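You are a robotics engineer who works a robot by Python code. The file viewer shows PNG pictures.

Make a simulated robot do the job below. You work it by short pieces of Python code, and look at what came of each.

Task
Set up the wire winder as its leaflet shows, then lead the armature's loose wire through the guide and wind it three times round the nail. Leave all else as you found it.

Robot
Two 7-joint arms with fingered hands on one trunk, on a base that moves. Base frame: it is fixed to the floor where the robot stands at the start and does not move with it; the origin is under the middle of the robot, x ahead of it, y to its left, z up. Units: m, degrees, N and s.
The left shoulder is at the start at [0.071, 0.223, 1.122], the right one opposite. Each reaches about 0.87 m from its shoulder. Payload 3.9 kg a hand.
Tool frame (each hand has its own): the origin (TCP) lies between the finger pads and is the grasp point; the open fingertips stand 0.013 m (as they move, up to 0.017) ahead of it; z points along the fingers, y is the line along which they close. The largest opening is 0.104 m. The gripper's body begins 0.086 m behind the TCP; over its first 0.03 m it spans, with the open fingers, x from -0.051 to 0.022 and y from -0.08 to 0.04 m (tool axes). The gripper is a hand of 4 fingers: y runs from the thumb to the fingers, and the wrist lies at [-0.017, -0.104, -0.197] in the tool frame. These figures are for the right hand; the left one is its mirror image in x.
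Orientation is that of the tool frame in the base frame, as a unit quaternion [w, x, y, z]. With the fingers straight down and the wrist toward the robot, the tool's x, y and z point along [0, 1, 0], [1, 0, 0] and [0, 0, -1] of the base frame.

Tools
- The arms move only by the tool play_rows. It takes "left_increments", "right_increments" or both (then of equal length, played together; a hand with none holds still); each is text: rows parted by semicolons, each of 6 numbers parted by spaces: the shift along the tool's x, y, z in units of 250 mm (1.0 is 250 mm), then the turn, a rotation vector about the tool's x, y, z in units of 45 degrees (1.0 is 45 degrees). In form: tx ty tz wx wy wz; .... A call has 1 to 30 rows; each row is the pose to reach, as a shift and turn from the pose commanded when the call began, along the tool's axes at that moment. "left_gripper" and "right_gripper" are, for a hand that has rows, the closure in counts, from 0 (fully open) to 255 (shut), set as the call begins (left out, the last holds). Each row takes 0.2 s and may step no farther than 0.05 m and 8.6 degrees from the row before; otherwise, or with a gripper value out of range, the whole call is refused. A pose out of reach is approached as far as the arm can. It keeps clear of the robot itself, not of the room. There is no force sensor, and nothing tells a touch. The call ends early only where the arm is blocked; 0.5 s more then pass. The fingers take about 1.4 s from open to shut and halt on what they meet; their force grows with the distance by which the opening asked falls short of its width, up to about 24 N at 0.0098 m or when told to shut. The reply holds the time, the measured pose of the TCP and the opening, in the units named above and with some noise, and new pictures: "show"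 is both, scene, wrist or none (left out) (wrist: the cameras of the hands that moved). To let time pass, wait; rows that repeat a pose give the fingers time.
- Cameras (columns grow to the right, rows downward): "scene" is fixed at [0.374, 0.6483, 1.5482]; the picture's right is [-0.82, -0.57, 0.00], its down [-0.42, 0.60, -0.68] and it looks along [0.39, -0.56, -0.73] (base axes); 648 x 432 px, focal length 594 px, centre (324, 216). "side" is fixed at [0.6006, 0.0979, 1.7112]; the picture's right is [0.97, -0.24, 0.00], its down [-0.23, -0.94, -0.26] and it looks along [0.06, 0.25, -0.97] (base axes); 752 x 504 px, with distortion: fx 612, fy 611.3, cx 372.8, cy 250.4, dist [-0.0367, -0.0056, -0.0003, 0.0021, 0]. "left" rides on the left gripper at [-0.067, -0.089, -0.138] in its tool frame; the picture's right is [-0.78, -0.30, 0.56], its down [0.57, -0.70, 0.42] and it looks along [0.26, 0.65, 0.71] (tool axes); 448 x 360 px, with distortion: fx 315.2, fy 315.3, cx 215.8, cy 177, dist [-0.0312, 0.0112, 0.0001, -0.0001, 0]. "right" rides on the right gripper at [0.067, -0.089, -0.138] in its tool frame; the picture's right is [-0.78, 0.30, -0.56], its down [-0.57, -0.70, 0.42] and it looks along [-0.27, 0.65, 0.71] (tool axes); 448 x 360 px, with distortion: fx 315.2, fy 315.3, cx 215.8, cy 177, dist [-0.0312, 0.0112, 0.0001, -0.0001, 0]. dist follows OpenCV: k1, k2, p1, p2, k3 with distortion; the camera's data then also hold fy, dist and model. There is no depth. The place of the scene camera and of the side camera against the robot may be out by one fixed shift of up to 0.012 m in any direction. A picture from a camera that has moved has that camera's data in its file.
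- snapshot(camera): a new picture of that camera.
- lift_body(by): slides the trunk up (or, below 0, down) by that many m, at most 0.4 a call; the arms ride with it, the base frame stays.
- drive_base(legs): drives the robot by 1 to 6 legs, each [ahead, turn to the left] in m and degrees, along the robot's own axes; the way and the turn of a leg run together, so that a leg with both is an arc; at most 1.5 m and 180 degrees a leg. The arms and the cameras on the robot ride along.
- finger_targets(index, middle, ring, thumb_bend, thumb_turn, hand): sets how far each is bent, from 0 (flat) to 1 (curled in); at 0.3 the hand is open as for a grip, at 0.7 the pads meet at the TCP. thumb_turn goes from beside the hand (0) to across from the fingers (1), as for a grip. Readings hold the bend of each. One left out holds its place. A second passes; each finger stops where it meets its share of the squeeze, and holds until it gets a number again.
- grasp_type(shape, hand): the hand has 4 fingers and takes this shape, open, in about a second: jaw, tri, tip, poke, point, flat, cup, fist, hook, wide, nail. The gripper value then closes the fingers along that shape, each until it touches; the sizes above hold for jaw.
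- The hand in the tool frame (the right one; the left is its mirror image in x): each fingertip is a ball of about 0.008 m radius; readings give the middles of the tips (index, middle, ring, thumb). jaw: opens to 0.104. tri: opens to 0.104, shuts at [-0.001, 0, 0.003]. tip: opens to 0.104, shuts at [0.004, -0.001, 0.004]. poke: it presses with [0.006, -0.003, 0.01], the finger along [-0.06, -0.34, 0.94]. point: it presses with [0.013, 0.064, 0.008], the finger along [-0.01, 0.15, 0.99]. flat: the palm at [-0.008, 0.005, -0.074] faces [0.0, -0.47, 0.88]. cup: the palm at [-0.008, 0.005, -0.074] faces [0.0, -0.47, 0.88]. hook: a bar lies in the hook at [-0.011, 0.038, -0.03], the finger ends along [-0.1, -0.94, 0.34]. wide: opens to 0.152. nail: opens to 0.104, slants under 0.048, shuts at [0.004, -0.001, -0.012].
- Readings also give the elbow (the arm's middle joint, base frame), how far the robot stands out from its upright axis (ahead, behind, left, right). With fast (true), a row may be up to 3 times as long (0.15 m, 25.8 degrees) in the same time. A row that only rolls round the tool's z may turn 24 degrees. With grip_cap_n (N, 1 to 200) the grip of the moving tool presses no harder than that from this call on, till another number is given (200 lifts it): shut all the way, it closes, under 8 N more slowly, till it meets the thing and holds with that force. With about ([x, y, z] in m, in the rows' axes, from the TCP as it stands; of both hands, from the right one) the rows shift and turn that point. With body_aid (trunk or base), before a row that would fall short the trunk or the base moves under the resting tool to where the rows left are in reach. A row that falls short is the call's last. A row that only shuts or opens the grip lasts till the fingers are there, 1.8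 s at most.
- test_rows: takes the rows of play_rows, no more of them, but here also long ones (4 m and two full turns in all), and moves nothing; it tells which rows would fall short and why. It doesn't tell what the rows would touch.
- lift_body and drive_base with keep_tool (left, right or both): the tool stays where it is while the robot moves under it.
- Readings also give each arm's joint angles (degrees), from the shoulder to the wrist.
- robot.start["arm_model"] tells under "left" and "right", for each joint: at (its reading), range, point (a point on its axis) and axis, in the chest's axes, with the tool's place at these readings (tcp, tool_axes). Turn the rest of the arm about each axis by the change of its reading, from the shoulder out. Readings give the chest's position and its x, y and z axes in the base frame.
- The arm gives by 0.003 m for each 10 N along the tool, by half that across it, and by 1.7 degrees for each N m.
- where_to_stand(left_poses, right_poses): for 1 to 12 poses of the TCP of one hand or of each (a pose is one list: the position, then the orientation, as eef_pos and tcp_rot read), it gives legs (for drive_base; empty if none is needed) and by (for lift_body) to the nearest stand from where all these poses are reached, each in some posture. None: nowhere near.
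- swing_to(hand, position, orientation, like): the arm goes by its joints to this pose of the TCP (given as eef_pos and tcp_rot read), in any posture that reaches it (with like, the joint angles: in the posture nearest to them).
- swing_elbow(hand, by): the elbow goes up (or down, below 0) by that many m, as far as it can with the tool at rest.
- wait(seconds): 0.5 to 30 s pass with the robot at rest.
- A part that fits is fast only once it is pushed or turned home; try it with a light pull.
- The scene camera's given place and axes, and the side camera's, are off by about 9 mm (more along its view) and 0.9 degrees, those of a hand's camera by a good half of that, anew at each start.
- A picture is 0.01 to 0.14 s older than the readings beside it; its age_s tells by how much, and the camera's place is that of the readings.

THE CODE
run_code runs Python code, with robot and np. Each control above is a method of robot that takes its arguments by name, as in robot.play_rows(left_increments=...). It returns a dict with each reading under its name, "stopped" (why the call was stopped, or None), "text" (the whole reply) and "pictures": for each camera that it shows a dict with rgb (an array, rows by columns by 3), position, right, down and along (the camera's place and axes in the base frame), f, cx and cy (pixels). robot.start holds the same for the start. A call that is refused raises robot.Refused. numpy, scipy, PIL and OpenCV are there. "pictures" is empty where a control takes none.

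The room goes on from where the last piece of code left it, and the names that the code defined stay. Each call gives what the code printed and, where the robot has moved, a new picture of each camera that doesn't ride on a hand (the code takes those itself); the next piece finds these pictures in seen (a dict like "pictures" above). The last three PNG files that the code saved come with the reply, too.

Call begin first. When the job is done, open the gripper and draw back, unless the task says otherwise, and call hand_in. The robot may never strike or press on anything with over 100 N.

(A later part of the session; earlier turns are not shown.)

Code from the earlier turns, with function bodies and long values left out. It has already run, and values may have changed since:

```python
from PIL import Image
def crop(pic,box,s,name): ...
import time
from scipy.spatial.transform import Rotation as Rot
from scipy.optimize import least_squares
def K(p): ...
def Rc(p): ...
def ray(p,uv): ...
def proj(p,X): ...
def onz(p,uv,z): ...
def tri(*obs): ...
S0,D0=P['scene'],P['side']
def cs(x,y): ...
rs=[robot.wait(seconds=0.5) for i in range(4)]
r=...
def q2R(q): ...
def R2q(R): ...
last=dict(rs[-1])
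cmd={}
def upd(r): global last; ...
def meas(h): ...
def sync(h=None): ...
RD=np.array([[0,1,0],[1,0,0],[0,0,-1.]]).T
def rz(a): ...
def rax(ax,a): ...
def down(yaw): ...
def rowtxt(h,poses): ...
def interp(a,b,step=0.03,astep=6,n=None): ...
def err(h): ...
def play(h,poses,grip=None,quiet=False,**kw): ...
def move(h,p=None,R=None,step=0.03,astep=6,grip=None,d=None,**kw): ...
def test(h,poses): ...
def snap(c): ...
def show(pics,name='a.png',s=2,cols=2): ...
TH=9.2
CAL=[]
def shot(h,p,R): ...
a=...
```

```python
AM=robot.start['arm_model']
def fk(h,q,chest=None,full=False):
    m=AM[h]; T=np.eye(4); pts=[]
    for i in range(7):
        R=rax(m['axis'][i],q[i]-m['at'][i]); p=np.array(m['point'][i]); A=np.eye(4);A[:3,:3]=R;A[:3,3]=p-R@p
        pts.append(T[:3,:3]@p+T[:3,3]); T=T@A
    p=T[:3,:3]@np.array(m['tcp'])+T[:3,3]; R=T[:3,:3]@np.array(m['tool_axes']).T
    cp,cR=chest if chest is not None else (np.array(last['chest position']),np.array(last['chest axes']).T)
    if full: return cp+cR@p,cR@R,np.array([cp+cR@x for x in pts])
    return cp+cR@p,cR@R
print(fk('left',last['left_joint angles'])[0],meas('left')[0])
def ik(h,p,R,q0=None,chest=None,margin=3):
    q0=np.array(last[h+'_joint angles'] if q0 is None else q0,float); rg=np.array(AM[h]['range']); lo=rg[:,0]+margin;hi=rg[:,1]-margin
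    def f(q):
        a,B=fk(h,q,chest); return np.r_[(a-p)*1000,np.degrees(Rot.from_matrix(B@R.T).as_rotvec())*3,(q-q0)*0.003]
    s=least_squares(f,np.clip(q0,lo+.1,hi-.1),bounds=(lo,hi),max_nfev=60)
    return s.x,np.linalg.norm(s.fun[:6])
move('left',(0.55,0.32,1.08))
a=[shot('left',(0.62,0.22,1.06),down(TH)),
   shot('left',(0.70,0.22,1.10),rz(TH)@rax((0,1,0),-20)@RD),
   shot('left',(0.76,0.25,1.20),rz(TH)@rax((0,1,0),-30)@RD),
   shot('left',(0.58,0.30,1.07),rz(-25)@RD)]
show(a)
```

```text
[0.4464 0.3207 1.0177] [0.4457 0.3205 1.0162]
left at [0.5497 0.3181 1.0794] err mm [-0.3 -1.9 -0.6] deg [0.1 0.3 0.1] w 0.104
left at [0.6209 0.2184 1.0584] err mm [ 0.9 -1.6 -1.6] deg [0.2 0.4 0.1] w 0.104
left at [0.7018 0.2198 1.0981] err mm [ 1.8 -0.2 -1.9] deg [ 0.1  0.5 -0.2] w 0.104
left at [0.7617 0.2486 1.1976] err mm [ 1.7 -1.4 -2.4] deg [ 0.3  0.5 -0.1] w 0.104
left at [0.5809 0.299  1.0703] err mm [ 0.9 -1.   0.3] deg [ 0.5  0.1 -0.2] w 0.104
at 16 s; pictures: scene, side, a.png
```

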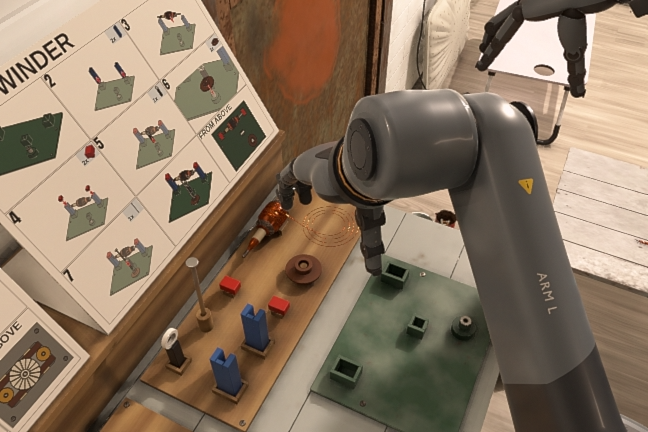

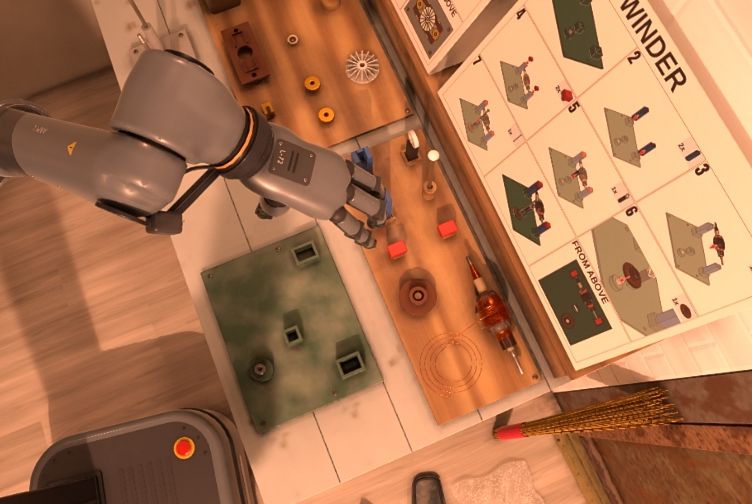

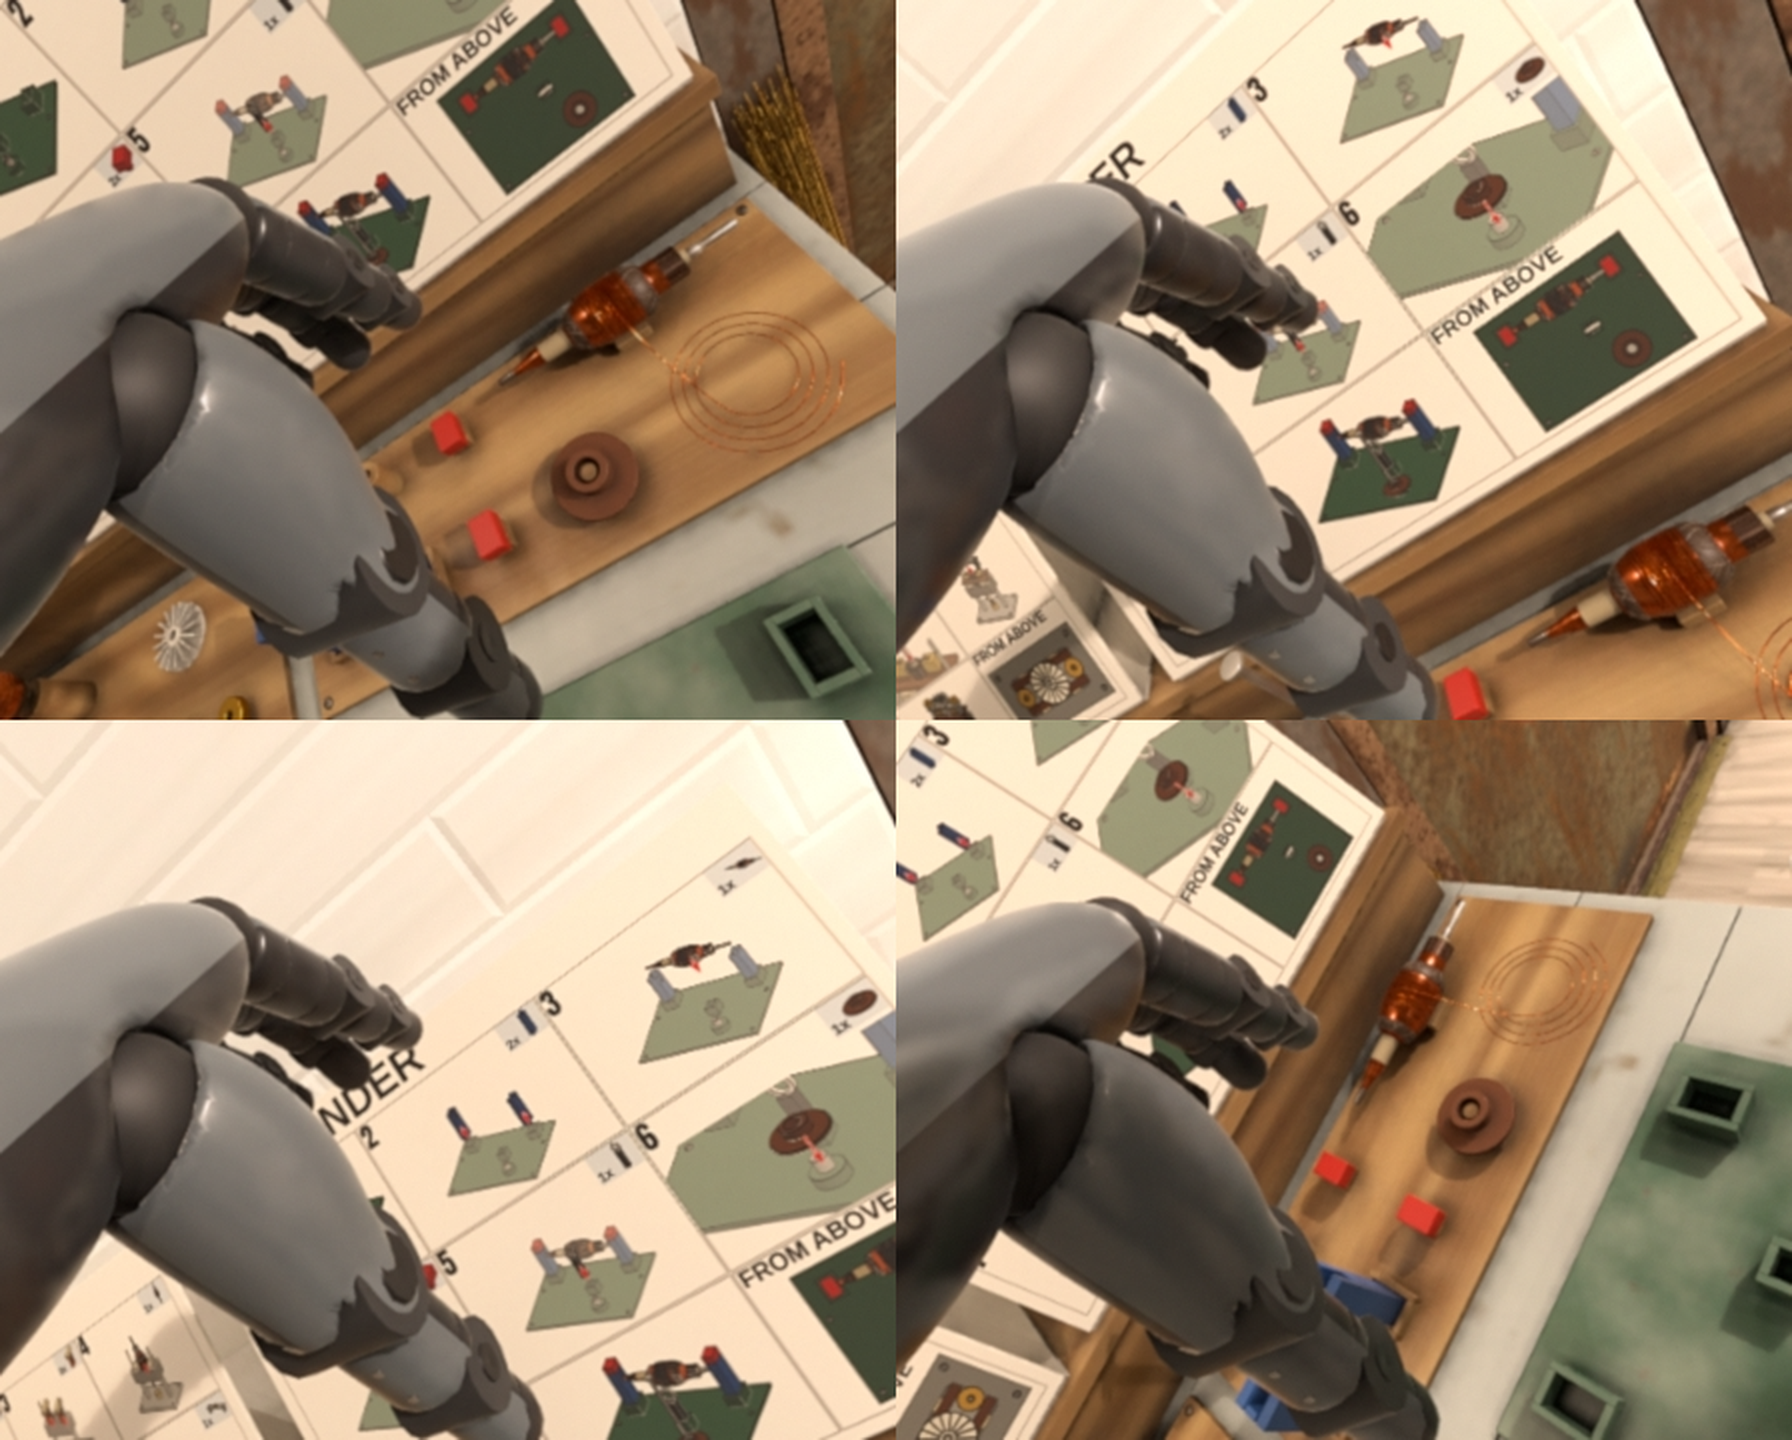

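```python
MOUNT={}
for h in('left','right'):
    s=snap(h); p,R=s['tool']; MOUNT[h]=(R.T@(s['position']-p),Rc(s)@R); print(MOUNT[h][0])
def aim(h,X,R,dist,uv=None):
    if uv is None: uv=(320,180) if h=='left' else (112,180)
    c,M=MOUNT[h]; v=np.array([(uv[0]-215.8)/315.2,(uv[1]-177)/315.2,1]); v/=np.linalg.norm(v)
    return np.array(X)-R@(c+M.T@v*dist)
for X,R,dd in [((0.655,0.38,0.94),down(TH),0.2),((0.655,0.38,0.94),down(-40),0.2),((0.655,0.38,0.94),down(50),0.2),((0.58,0.17,0.875),down(TH),0.2),((0.555,0.33,0.875),down(TH),0.2),((0.49,0.21,0.875),down(TH),0.22)]:
    p=aim('left',X,R,dd); print(p,ik('left',p,R))
```

```text
[-0.0656 -0.0892 -0.1378]
[ 0.0676 -0.0908 -0.1386]
[0.6311 0.4404 0.9736] (array([ 30.3504,  71.7624, -14.9475,  98.4888,  58.9375, -74.5398,  31.579 ]), np.float64(0.00014148007545100697))
[0.6852 0.4376 0.9736] (array([ 54.9381,  58.2365, -18.108 ,  59.332 ,  82.8793, -83.0051, -38.326 ]), np.float64(0.0007031172592338677))
[0.5974 0.4102 0.9736] (array([ 35.7236,  70.1698, -25.3085, 108.3514,  42.6034, -98.8577,  79.8301]), np.float64(0.003264636915896466))
[0.5561 0.2304 0.9086] (array([ 27.0243,  60.2033, -29.3251, 127.083 ,  36.1102, -87.2287,  61.918 ]), np.float64(0.0004928202913771442))
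[0.5311 0.3904 0.9086] (array([ -1.2049,  77.7396,  -1.5274, 124.2068,  52.2436, -67.8834,  46.7637]), np.float64(0.011169858546768675))
[0.456  0.2686 0.9257] (array([   7.8908,   12.7748,   -2.942 ,  141.    ,    3.2248, -112.    ,   19.288 ]), np.float64(0.23116718573371273))
at 16 s; pictures: none, as the robot has not moved
```

```python
def look(h,X,R,dd,uv=None,safe=1.05):
    p=aim(h,X,R,dd,uv); c=cmd[h][0]; z=max(safe,p[2])
    if c[2]<z-0.002: move(h,(c[0],c[1],z),quiet=True)
    move(h,(p[0],p[1],z),R,quiet=True)
    return shot(h,p,R)
a=[look('left',(0.675,0.36,0.93),down(TH),0.24),
   look('left',(0.58,0.17,0.875),down(TH),0.23),
   look('left',(0.555,0.33,0.875),down(TH),0.23),
   look('left',(0.50,0.21,0.875),down(-10),0.25)]
show(a)
```

```text
left at [0.6319 0.4163 0.9982] err mm [ 1.  -0.4  0.3] deg [ 0.   0.4 -0.3] w 0.104
left at [0.5414 0.2271 0.9327] err mm [ 0.5 -0.5 -1.6] deg [-0.   0.3 -0.3] w 0.104
left at [0.516  0.3879 0.9328] err mm [ 0.1  0.3 -1.5] deg [ 0.1  0.2 -0.3] w 0.104
left at [0.4722 0.2787 0.9516] err mm [ 0.3 -0.2  0.2] deg [ 0.1  0.2 -0.1] w 0.104
at 31 s; pictures: scene, side, a.png
```

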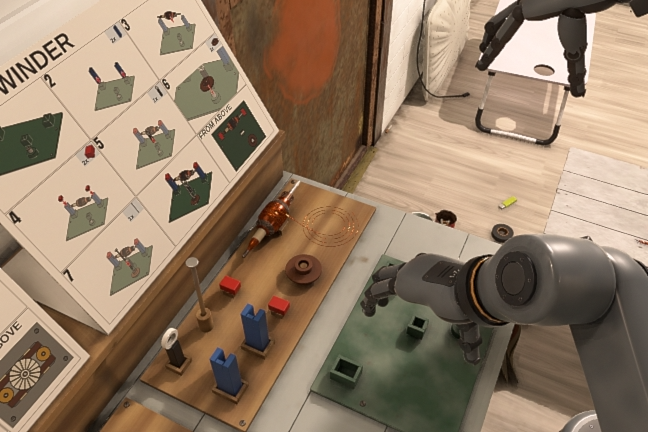

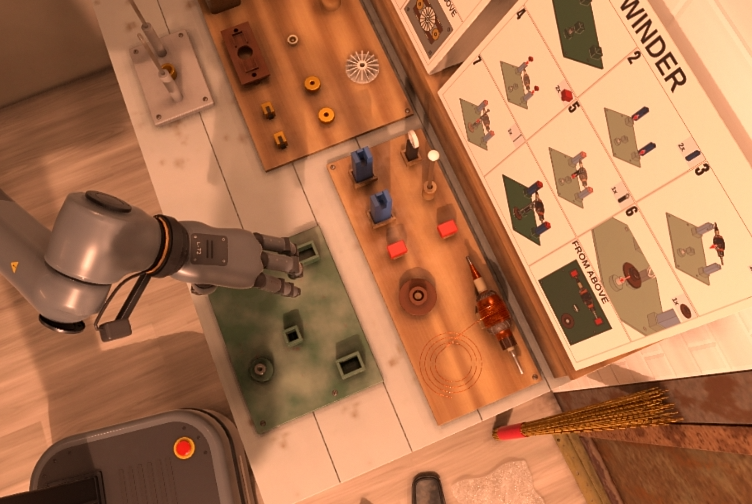

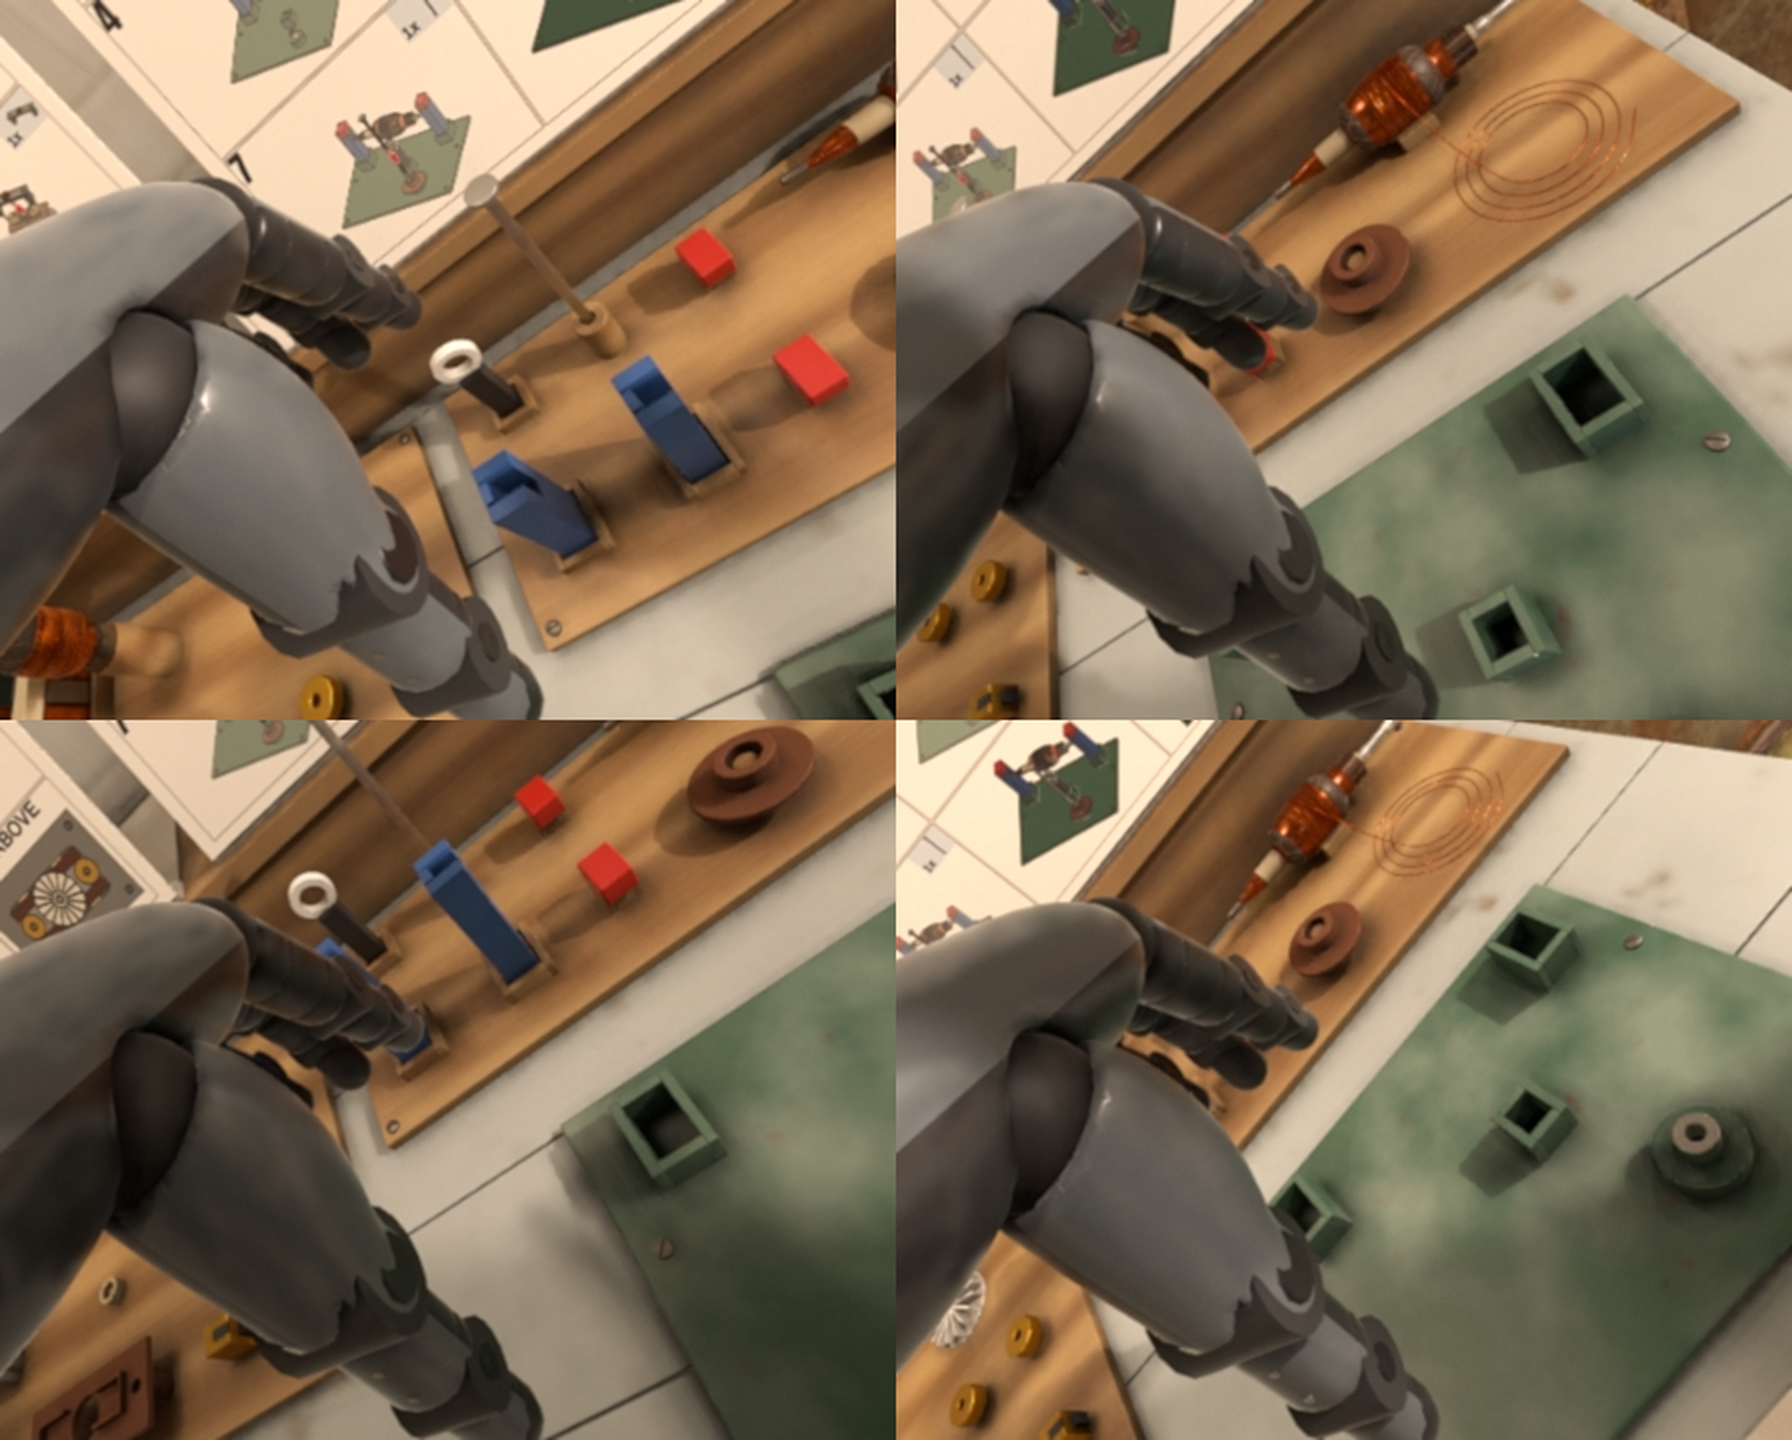

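```python
def crops(lst,name='a.png',half=40,s=6,cols=3,mark=None):
    ims=[]
    for p,X in lst:
        c=proj(p,X) if len(X)==3 else np.array(X); x0,y0=int(round(c[0]))-half,int(round(c[1]))-half
        im=Image.fromarray(np.asarray(p['rgb'],dtype=np.uint8)).crop((x0,y0,x0+2*half,y0+2*half)).resize((2*half*s,2*half*s),Image.BICUBIC)
        ims.append(np.array(im)); print('crop origin',x0,y0,end='; ')
    print(); show(ims,name,1,cols)
def gam(p,g=0.7):
    q=dict(p); q['rgb']=(255*(np.asarray(p['rgb'])/255.)**g).astype(np.uint8); return q
crops([(gam(CAL[8]),(258,248)),(gam(CAL[8]),(325,198)),(gam(CAL[1]),(272,290)),(gam(CAL[0]),(288,198)),(gam(CAL[0]),(341,162)),(gam(CAL[7]),(228,285)),(gam(D0),(362,157)),(gam(D0),(381,200)),(gam(S0),(237,335))],half=28,s=9)
```

```text
crop origin 230 220; crop origin 297 170; crop origin 244 262; crop origin 260 170; crop origin 313 134; crop origin 200 257; crop origin 334 129; crop origin 353 172; crop origin 209 307;
at 31 s; pictures: a.png
```

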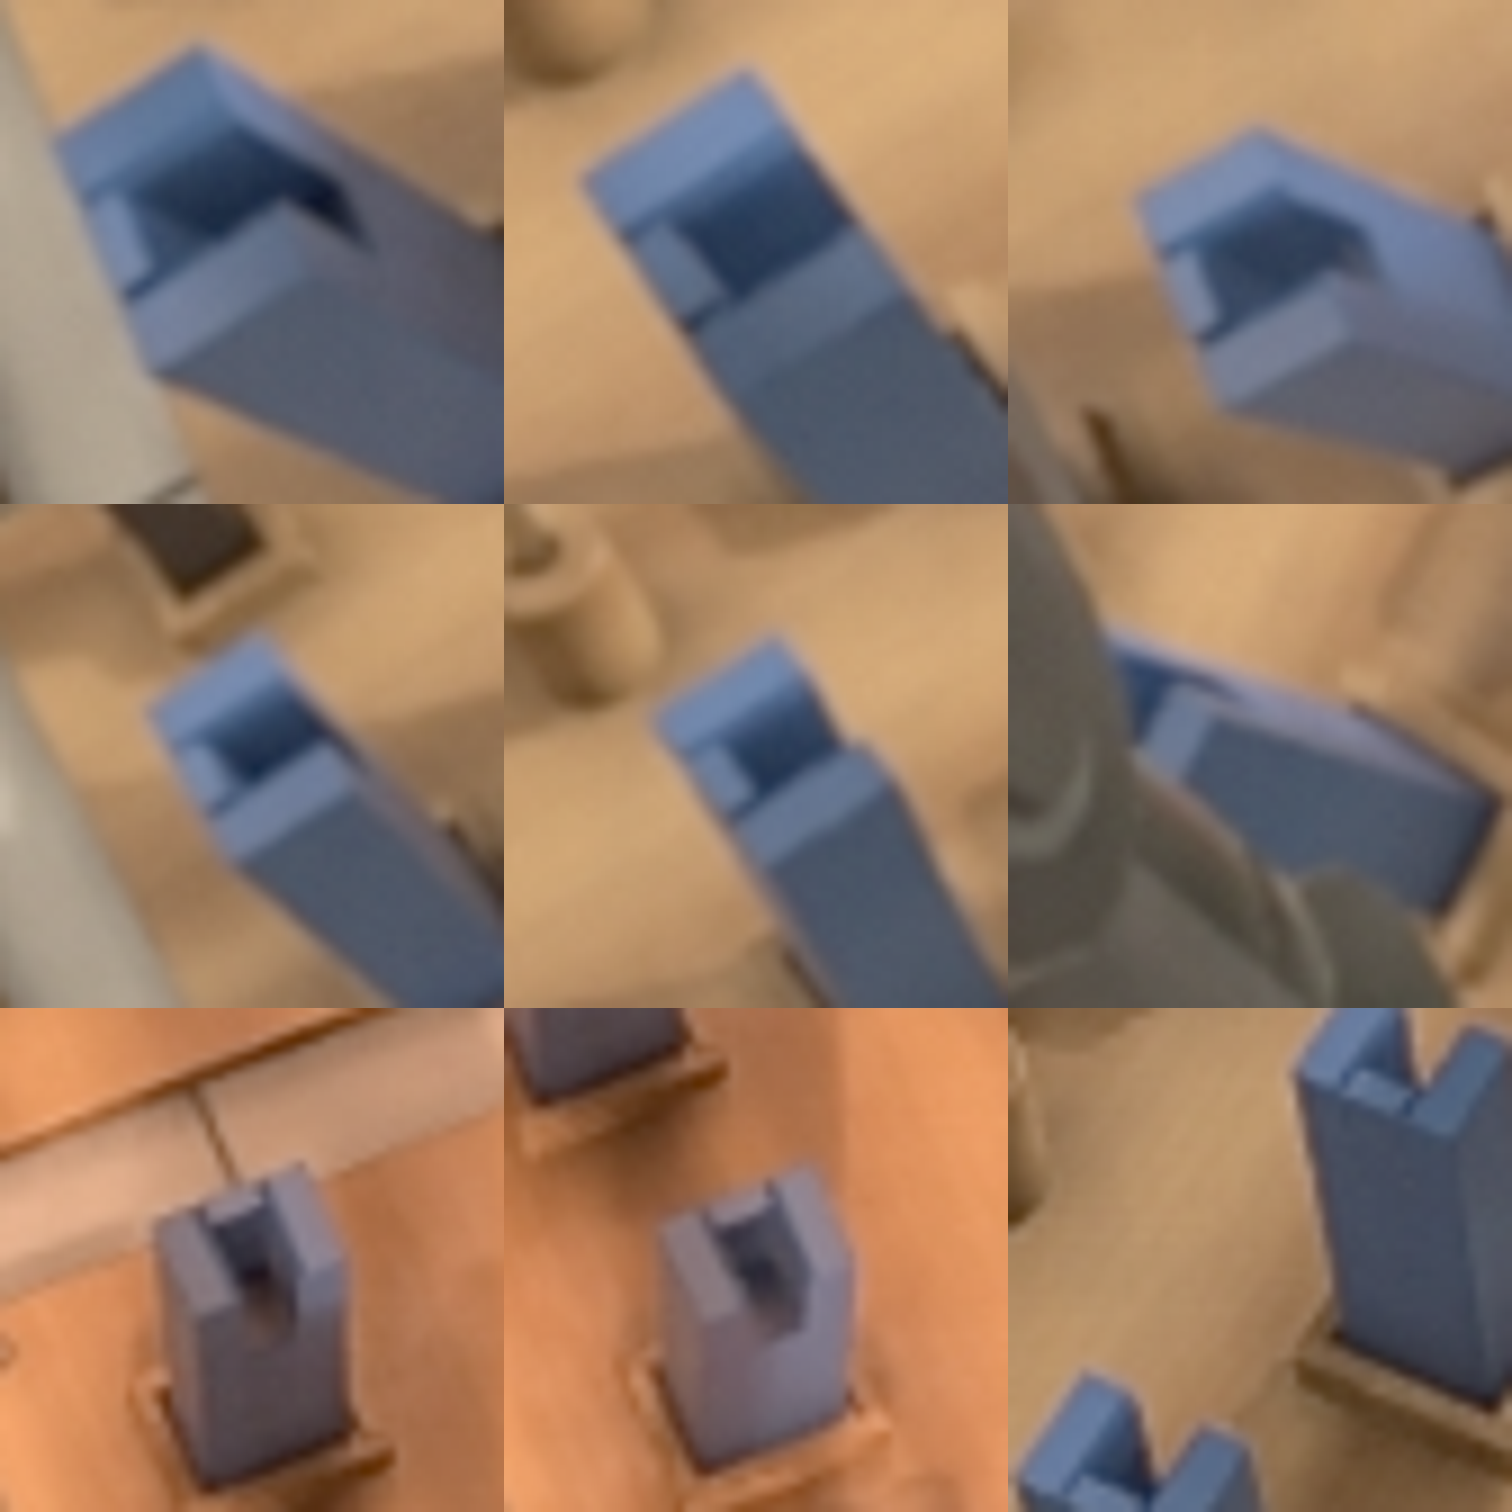

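```python
def chest(dz=0,dx=0,dy=0): return (np.array([dx,dy,1.1223+dz]),np.eye(3))
rng=np.random.default_rng(0)
def ikm(h,p,R,ch,n=4):
    best=None
    seeds=[[30,60,-15,100,50,-80,30],[40,40,-20,80,80,-80,-50],[30,70,-25,108,42,-98,90],[20,20,0,90,0,-80,0]] if h=='left' else [[30,60,-15,100,-50,80,-30],[60,40,-40,80,-80,80,-80],[92,53,-52,103,-107,97,-114],[20,20,0,90,0,80,0]]
    for s in seeds[:n]:
        q,e=ik(h,np.array(p),R,s,ch)
        if best is None or e<best[1]: best=(q,e)
        if e<0.5: break
    return best
t0=time.time()
for dz in (0,0.12,0.24):
    print('dz',dz)
    for nm,p in [('post1',(0.645,0.41,0.93)),('post2',(0.66,0.345,0.93)),('sockR',(0.585,0.168,0.93)),('arm',(0.79,0.19,0.885)),('boss',(0.466,0.19,0.89)),('nailtop',(0.466,0.19,1.03))]:
        print('  ',nm,[(y,round(ikm('left',p,down(TH+y),chest(dz))[1])) for y in(-135,-90,-45,0,45,90)])
print(time.time()-t0)
```

```text
dz 0
   post1 [(-135, 26), (-90, 0), (-45, 0), (0, 0), (45, 0), (90, 0)]
   post2 [(-135, 21), (-90, 0), (-45, 0), (0, 0), (45, 0), (90, 0)]
   sockR [(-135, 0), (-90, 0), (-45, 0), (0, 0), (45, 0), (90, 0)]
   arm [(-135, 83), (-90, 39), (-45, 0), (0, 0), (45, 0), (90, 44)]
   boss [(-135, 0), (-90, 0), (-45, 0), (0, 0), (45, 0), (90, 24)]
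   nailtop [(-135, 0), (-90, 0), (-45, 0), (0, 13), (45, 0), (90, 0)]
dz 0.12
   post1 [(-135, 33), (-90, 0), (-45, 0), (0, 0), (45, 0), (90, 0)]
   post2 [(-135, 28), (-90, 0), (-45, 0), (0, 0), (45, 0), (90, 0)]
   sockR [(-135, 0), (-90, 0), (-45, 0), (0, 0), (45, 0), (90, 0)]
   arm [(-135, 94), (-90, 52), (-45, 5), (0, 0), (45, 10), (90, 57)]
   boss [(-135, 0), (-90, 0), (-45, 0), (0, 0), (45, 0), (90, 12)]
   nailtop [(-135, 0), (-90, 0), (-45, 0), (0, 0), (45, 0), (90, 0)]
dz 0.24
   post1 [(-135, 52), (-90, 21), (-45, 0), (0, 0), (45, 0), (90, 0)]
   post2 [(-135, 47), (-90, 13), (-45, 0), (0, 0), (45, 0), (90, 0)]
   sockR [(-135, 0), (-90, 0), (-45, 0), (0, 0), (45, 0), (90, 0)]
   arm [(-135, 117), (-90, 79), (-45, 37), (0, 17), (45, 41), (90, 84)]
   boss [(-135, 0), (-90, 0), (-45, 0), (0, 0), (45, 0), (90, 0)]
   nailtop [(-135, 0), (-90, 0), (-45, 0), (0, 0), (45, 0), (90, 19)]
49.308205127716064
at 31 s; pictures: none, as the robot has not moved
```

```python
move('left',(0.50,0.30,1.0))
r=upd(robot.lift_body(by=0.12)); sync(); print(meas('left')[0],meas('right')[0],last['chest position'])
a=[]
for X,R,dd in [((0.58,0.22,0.87),down(TH-45),0.36),((0.62,0.25,0.87),down(TH-90),0.40),((0.60,0.25,0.87),down(TH+45),0.36),((0.58,0.25,0.87),down(TH+90),0.38)]:
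    p=aim('left',X,R,dd,(300,150)); print(p,ik('left',p,R)[1])
    a.append(look('left',X,R,dd,(300,150),safe=1.06)); print(last['left_joint angles'])
show(a)
```

```text
left at [0.5014 0.3002 1.0006] err mm [1.4 0.2 0.6] deg [ 0.1  0.4 -0.1] w 0.104
[0.5012 0.3005 1.1187] [ 0.5064 -0.0128  1.2326] [0.0015, -0.0004, 1.2392]
[0.5128 0.3467 1.0188] 0.00024152236210337832
left at [0.5119 0.3461 1.0194] err mm [-0.9 -0.6  0.6] deg [-0.1  0.2 -0.1] w 0.104
[1.5, 64.9, 6.7, 120.3, 77.5, -72.7, -9.3]
[0.658  0.411  1.0506] 0.006057985316650462
left at [0.6568 0.4119 1.0516] err mm [-1.2  0.9  1. ] deg [ 0.1  0.  -0. ] w 0.104
[68.6, 48.1, -22.0, 31.6, 86.7, -102.3, -84.9]
[0.4733 0.1828 1.0188] 0.0014279076040575936
left at [0.4723 0.1825 1.0201] err mm [-1.  -0.3  1.3] deg [ 0.  -0.   0.3] w 0.104
[67.3, 67.9, -76.0, 138.1, 54.6, -108.8, 137.1]
[0.54   0.1009 1.0347] 0.0017770461320109165
!! stopped None err [-30.977   37.5762   1.5   ] [ -0.0185   0.2297 -20.7922]
t: 48.5
left_eef_pos: [0.509, 0.1385, 1.0615]
left_tcp_rot: [-0.002, 0.101, 0.995, 0.0]
left_grip_width: 0.104
left_shape: jaw
left_bend: [0.3, 0.3, 0.3, 0.3, 0.98]
left_fingertips: [[-0.0124, 0.0594, 0.003], [0.0106, 0.0604, 0.0036], [0.0346, 0.0603, -0.0001], [-0.0005, -0.0602, 0.0011]]
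left_joint angles: [90.7, 54.6, -85.7, 119.9, 82.9, -111.9, 159.8]
left_elbow: [0.3386, 0.3584, 1.3199]
left h
!! stopped None err [-32.477   37.7762  26.7755] [ -0.0092   0.1148 -20.9062]
t: 48.8
left_eef_pos: [0.5075, 0.1387, 1.0615]
left_tcp_rot: [-0.001, 0.102, 0.995, 0.0]
left_grip_width: 0.104
left_shape: jaw
left_bend: [0.3, 0.3, 0.3, 0.3, 0.98]
left_fingertips: [[-0.0124, 0.0594, 0.003], [0.0106, 0.0604, 0.0036], [0.0346, 0.0603, -0.0001], [-0.0005, -0.0602, 0.0011]]
left_joint angles: [90.7, 54.6, -85.7, 120.0, 82.8, -111.8, 159.7]
left_elbow: [0.3336, 0.3602, 1.3224]
left 
[90.7, 54.6, -85.7, 120.0, 82.8, -111.8, 159.7]
at 49 s; pictures: scene, side, a.png
```

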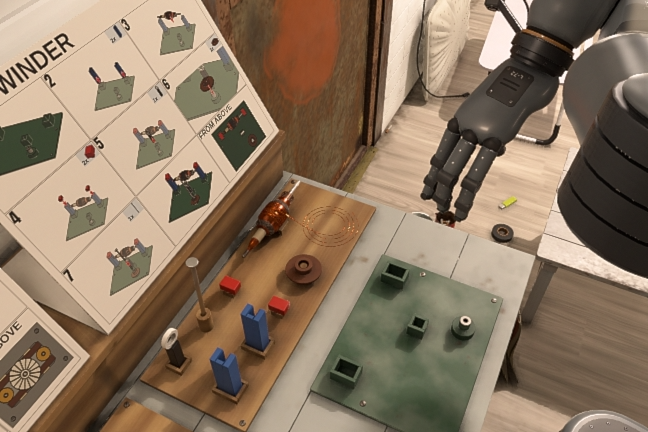

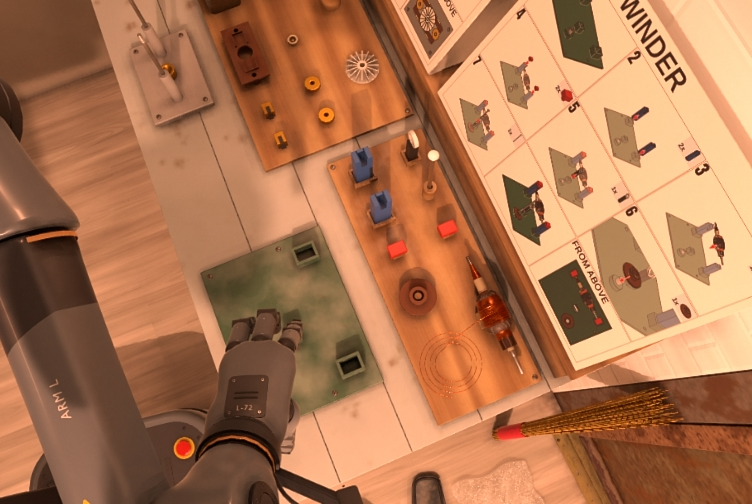

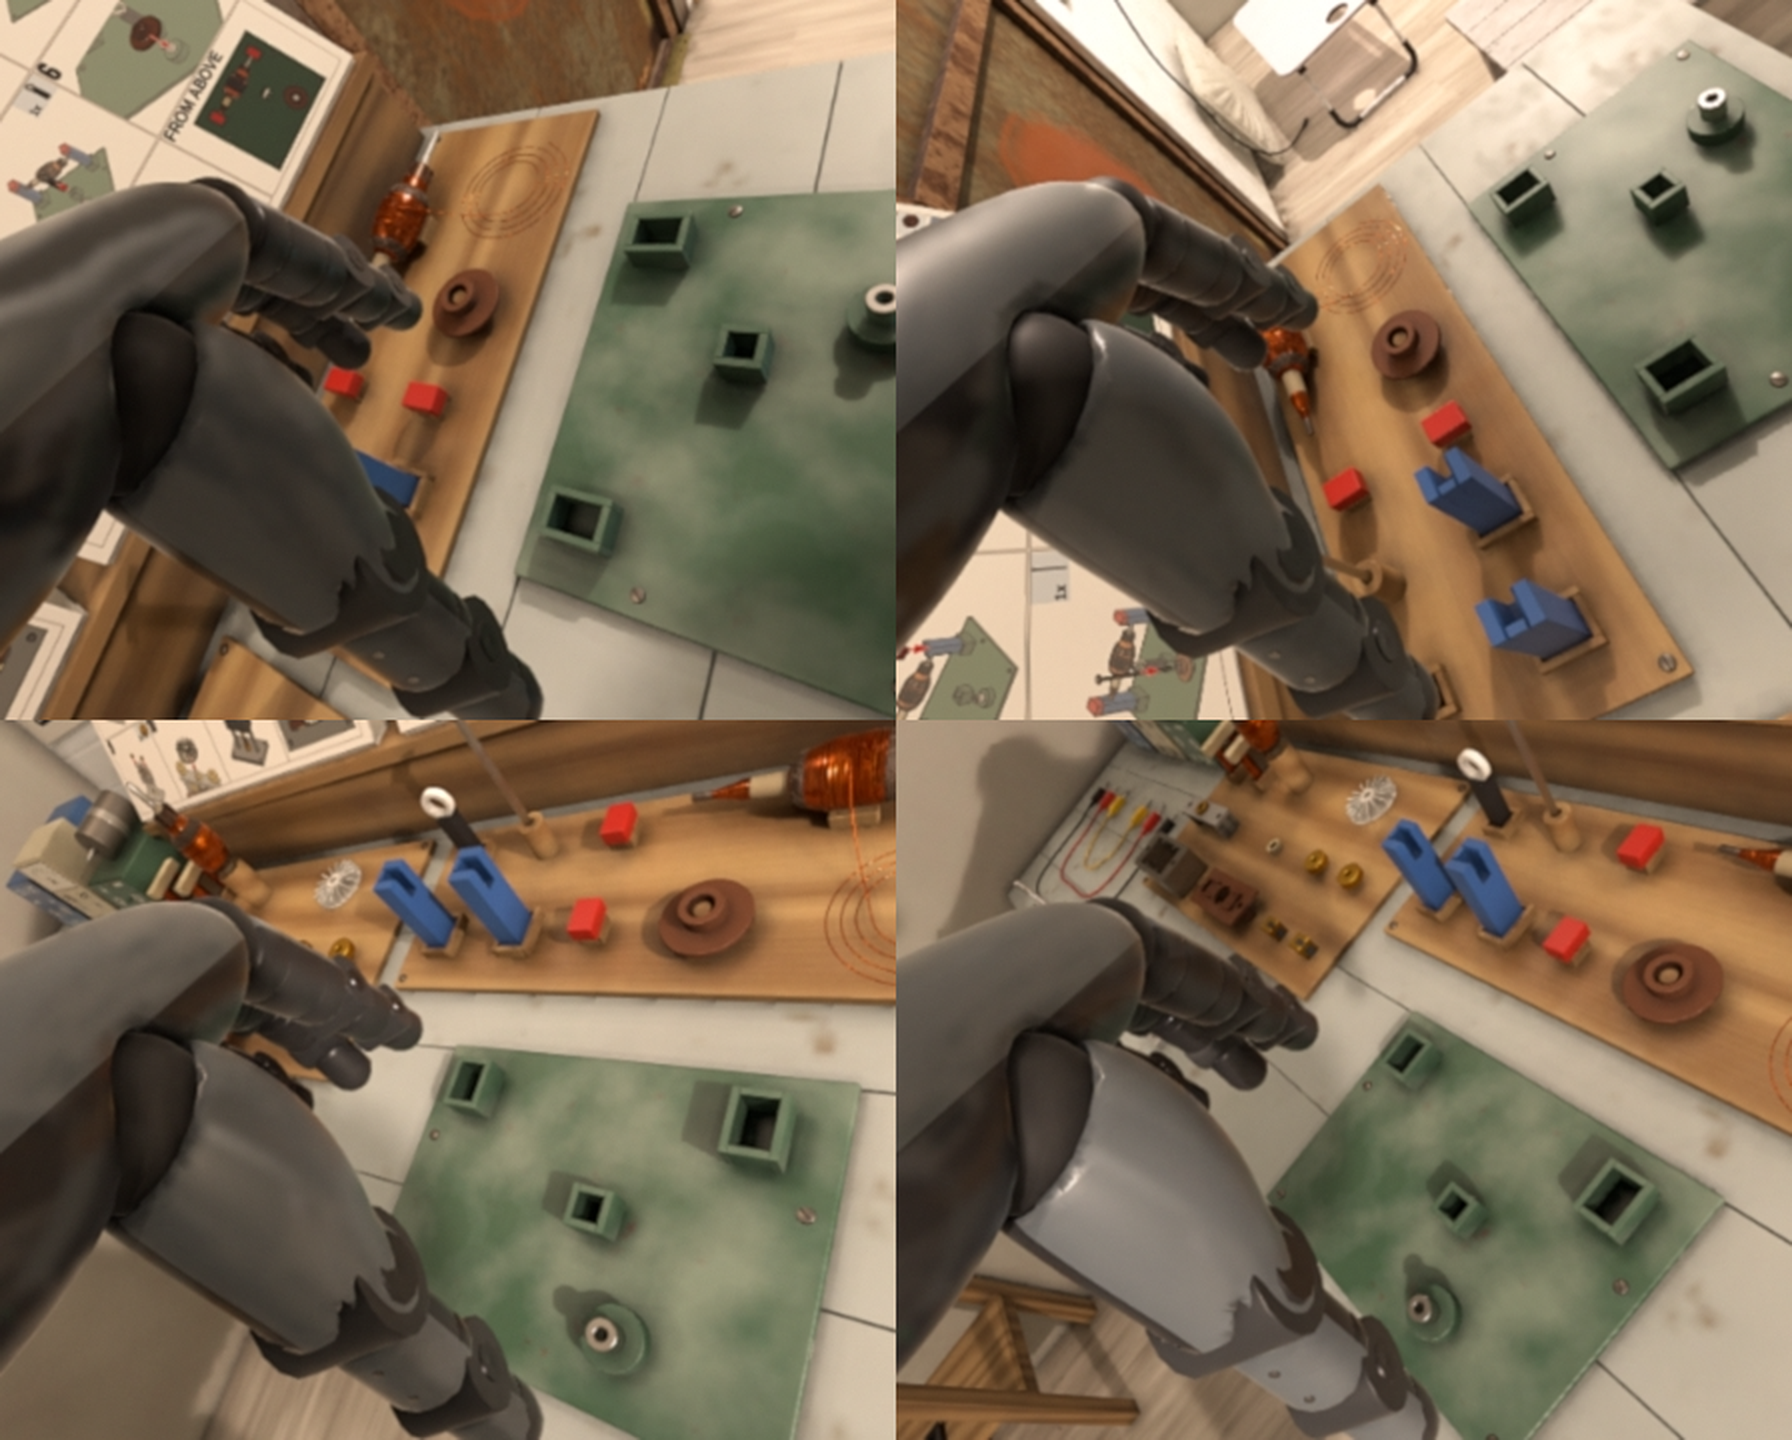

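```python
print(last['text'][380:])
move('left',(0.50,0.30,1.08),down(TH+30))
move('left',(0.45,0.52,1.10),down(TH))
a=[]
for X,R,dd in [((0.56,0.22,0.87),down(TH+20),0.36),((0.60,0.25,0.87),down(TH+55),0.36),((0.56,0.25,0.87),down(TH+90),0.36),((0.66,0.18,0.87),down(TH+30),0.33)]:
    p=aim('right',X,R,dd,(130,150)); e=ikm('right',p,R,None)[1]; print(p,e)
    if e<1:
        a.append(look('right',X,R,dd,(130,150),safe=1.06)); print(last['right_joint angles'])
show(a)
```

```text
.3602, 1.3224]
left hand out of reach, approached as far as the arm can: row 1 (row 1: the arm would meet the other arm; short by 0.014 m and 5.0 degrees)
right_eef_pos: [0.5045, -0.0137, 1.2343]
right_tcp_rot: [0.0, 0.707, 0.707, 0.0]
right_grip_width: 0.1037
right_shape: jaw
right_bend: [0.3, 0.3, 0.3, 0.3, 0.98]
right_fingertips: [[0.0115, 0.0591, 0.0034], [-0.0106, 0.0599, 0.0042], [-0.035, 0.0598, -0.0004], [0.0003, -0.0597, 0.0006]]
right_joint angles: [91.7, 53.5, -52.9, 104.2, -107.9, 97.2, -113.6]
right_elbow: [0.3373, -0.3523, 1.341]
left joints allow a turn about the tool's z of: [280.0, 0.0]
trunk travel left (down, up): [-0.701, 0.239]
robot x, y, heading: [0.0008, 0.0027, -0.0]
stands out: [0.583, 0.235, 0.43, 0.425]
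chest position: [0.0003, -0.0017, 1.2517]
chest axes: [[1.0, 0.0, -0.0004], [0.0, 1.0, 0.0003], [0.0004, -0.0003, 1.0]]
left at [0.5023 0.2999 1.0807] err mm [ 2.3 -0.1  0.7] deg [ 0.1 -0.2 -0.4] w 0.104
left at [0.4504 0.52   1.0995] err mm [ 0.4  0.  -0.5] deg [-0.2 -0.1 -0.3] w 0.104
[0.4821 0.101  1.0188] 0.0021703510095071026
right at [0.4822 0.1001 1.0196] err mm [ 0.1 -0.9  0.8] deg [-0.3  0.  -0.2] w 0.1038
[76.6, 37.6, -68.1, 104.5, -125.7, 70.5, -123.6]
[0.6045 0.1078 1.0188] 0.005983544912612045
!! stopped None err [-40.5743  -2.5319   0.6   ] [ -0.0512  -0.2237 -11.0337]
t: 58.0
left_eef_pos: [0.4496, 0.5208, 1.0985]
left_tcp_rot: [0.001, 0.649, 0.76, -0.002]
left_grip_width: 0.104
left_shape: jaw
left_bend: [0.3, 0.3, 0.3, 0.3, 0.98]
left_fingertips: [[-0.0124, 0.0594, 0.003], [0.0106, 0.0604, 0.0036], [0.0346, 0.0603, -0.0001], [-0.0005, -0.0602, 0.0011]]
left_joint angles: [87.8, 131.6, -98.7, 125.3, 87.1, -43.0, 24.6]
left_elbow: [-0.0021, 0.4797, 1.3475]
righ
!! stopped None err [-38.7743  -3.6319  41.5439] [ -0.0256  -0.1118 -11.0337]
t: 58.7
left_eef_pos: [0.452, 0.5213, 1.0992]
left_tcp_rot: [0.002, 0.65, 0.76, -0.001]
left_grip_width: 0.104
left_shape: jaw
left_bend: [0.3, 0.3, 0.3, 0.3, 0.98]
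left_fingertips: [[-0.0124, 0.0594, 0.003], [0.0106, 0.0604, 0.0036], [0.0346, 0.0603, -0.0001], [-0.0005, -0.0602, 0.0011]]
left_joint angles: [86.8, 131.5, -98.2, 125.3, 87.1, -42.5, 24.8]
left_elbow: [-0.001, 0.4784, 1.3475]
right_e
[85.3, 38.8, -75.1, 81.4, -92.4, 50.8, -172.1]
[0.6452 0.1361 1.0188] 2.1072627377677393
[0.6181 0.0606 0.9948] 0.006576988293000467
right at [0.6178 0.0606 0.9943] err mm [-0.3  0.  -0.5] deg [0.  0.  0.1] w 0.1038
[82.0, 38.5, -80.4, 75.2, -99.6, 45.0, -161.6]
at 61 s; pictures: scene, side, a.png
```

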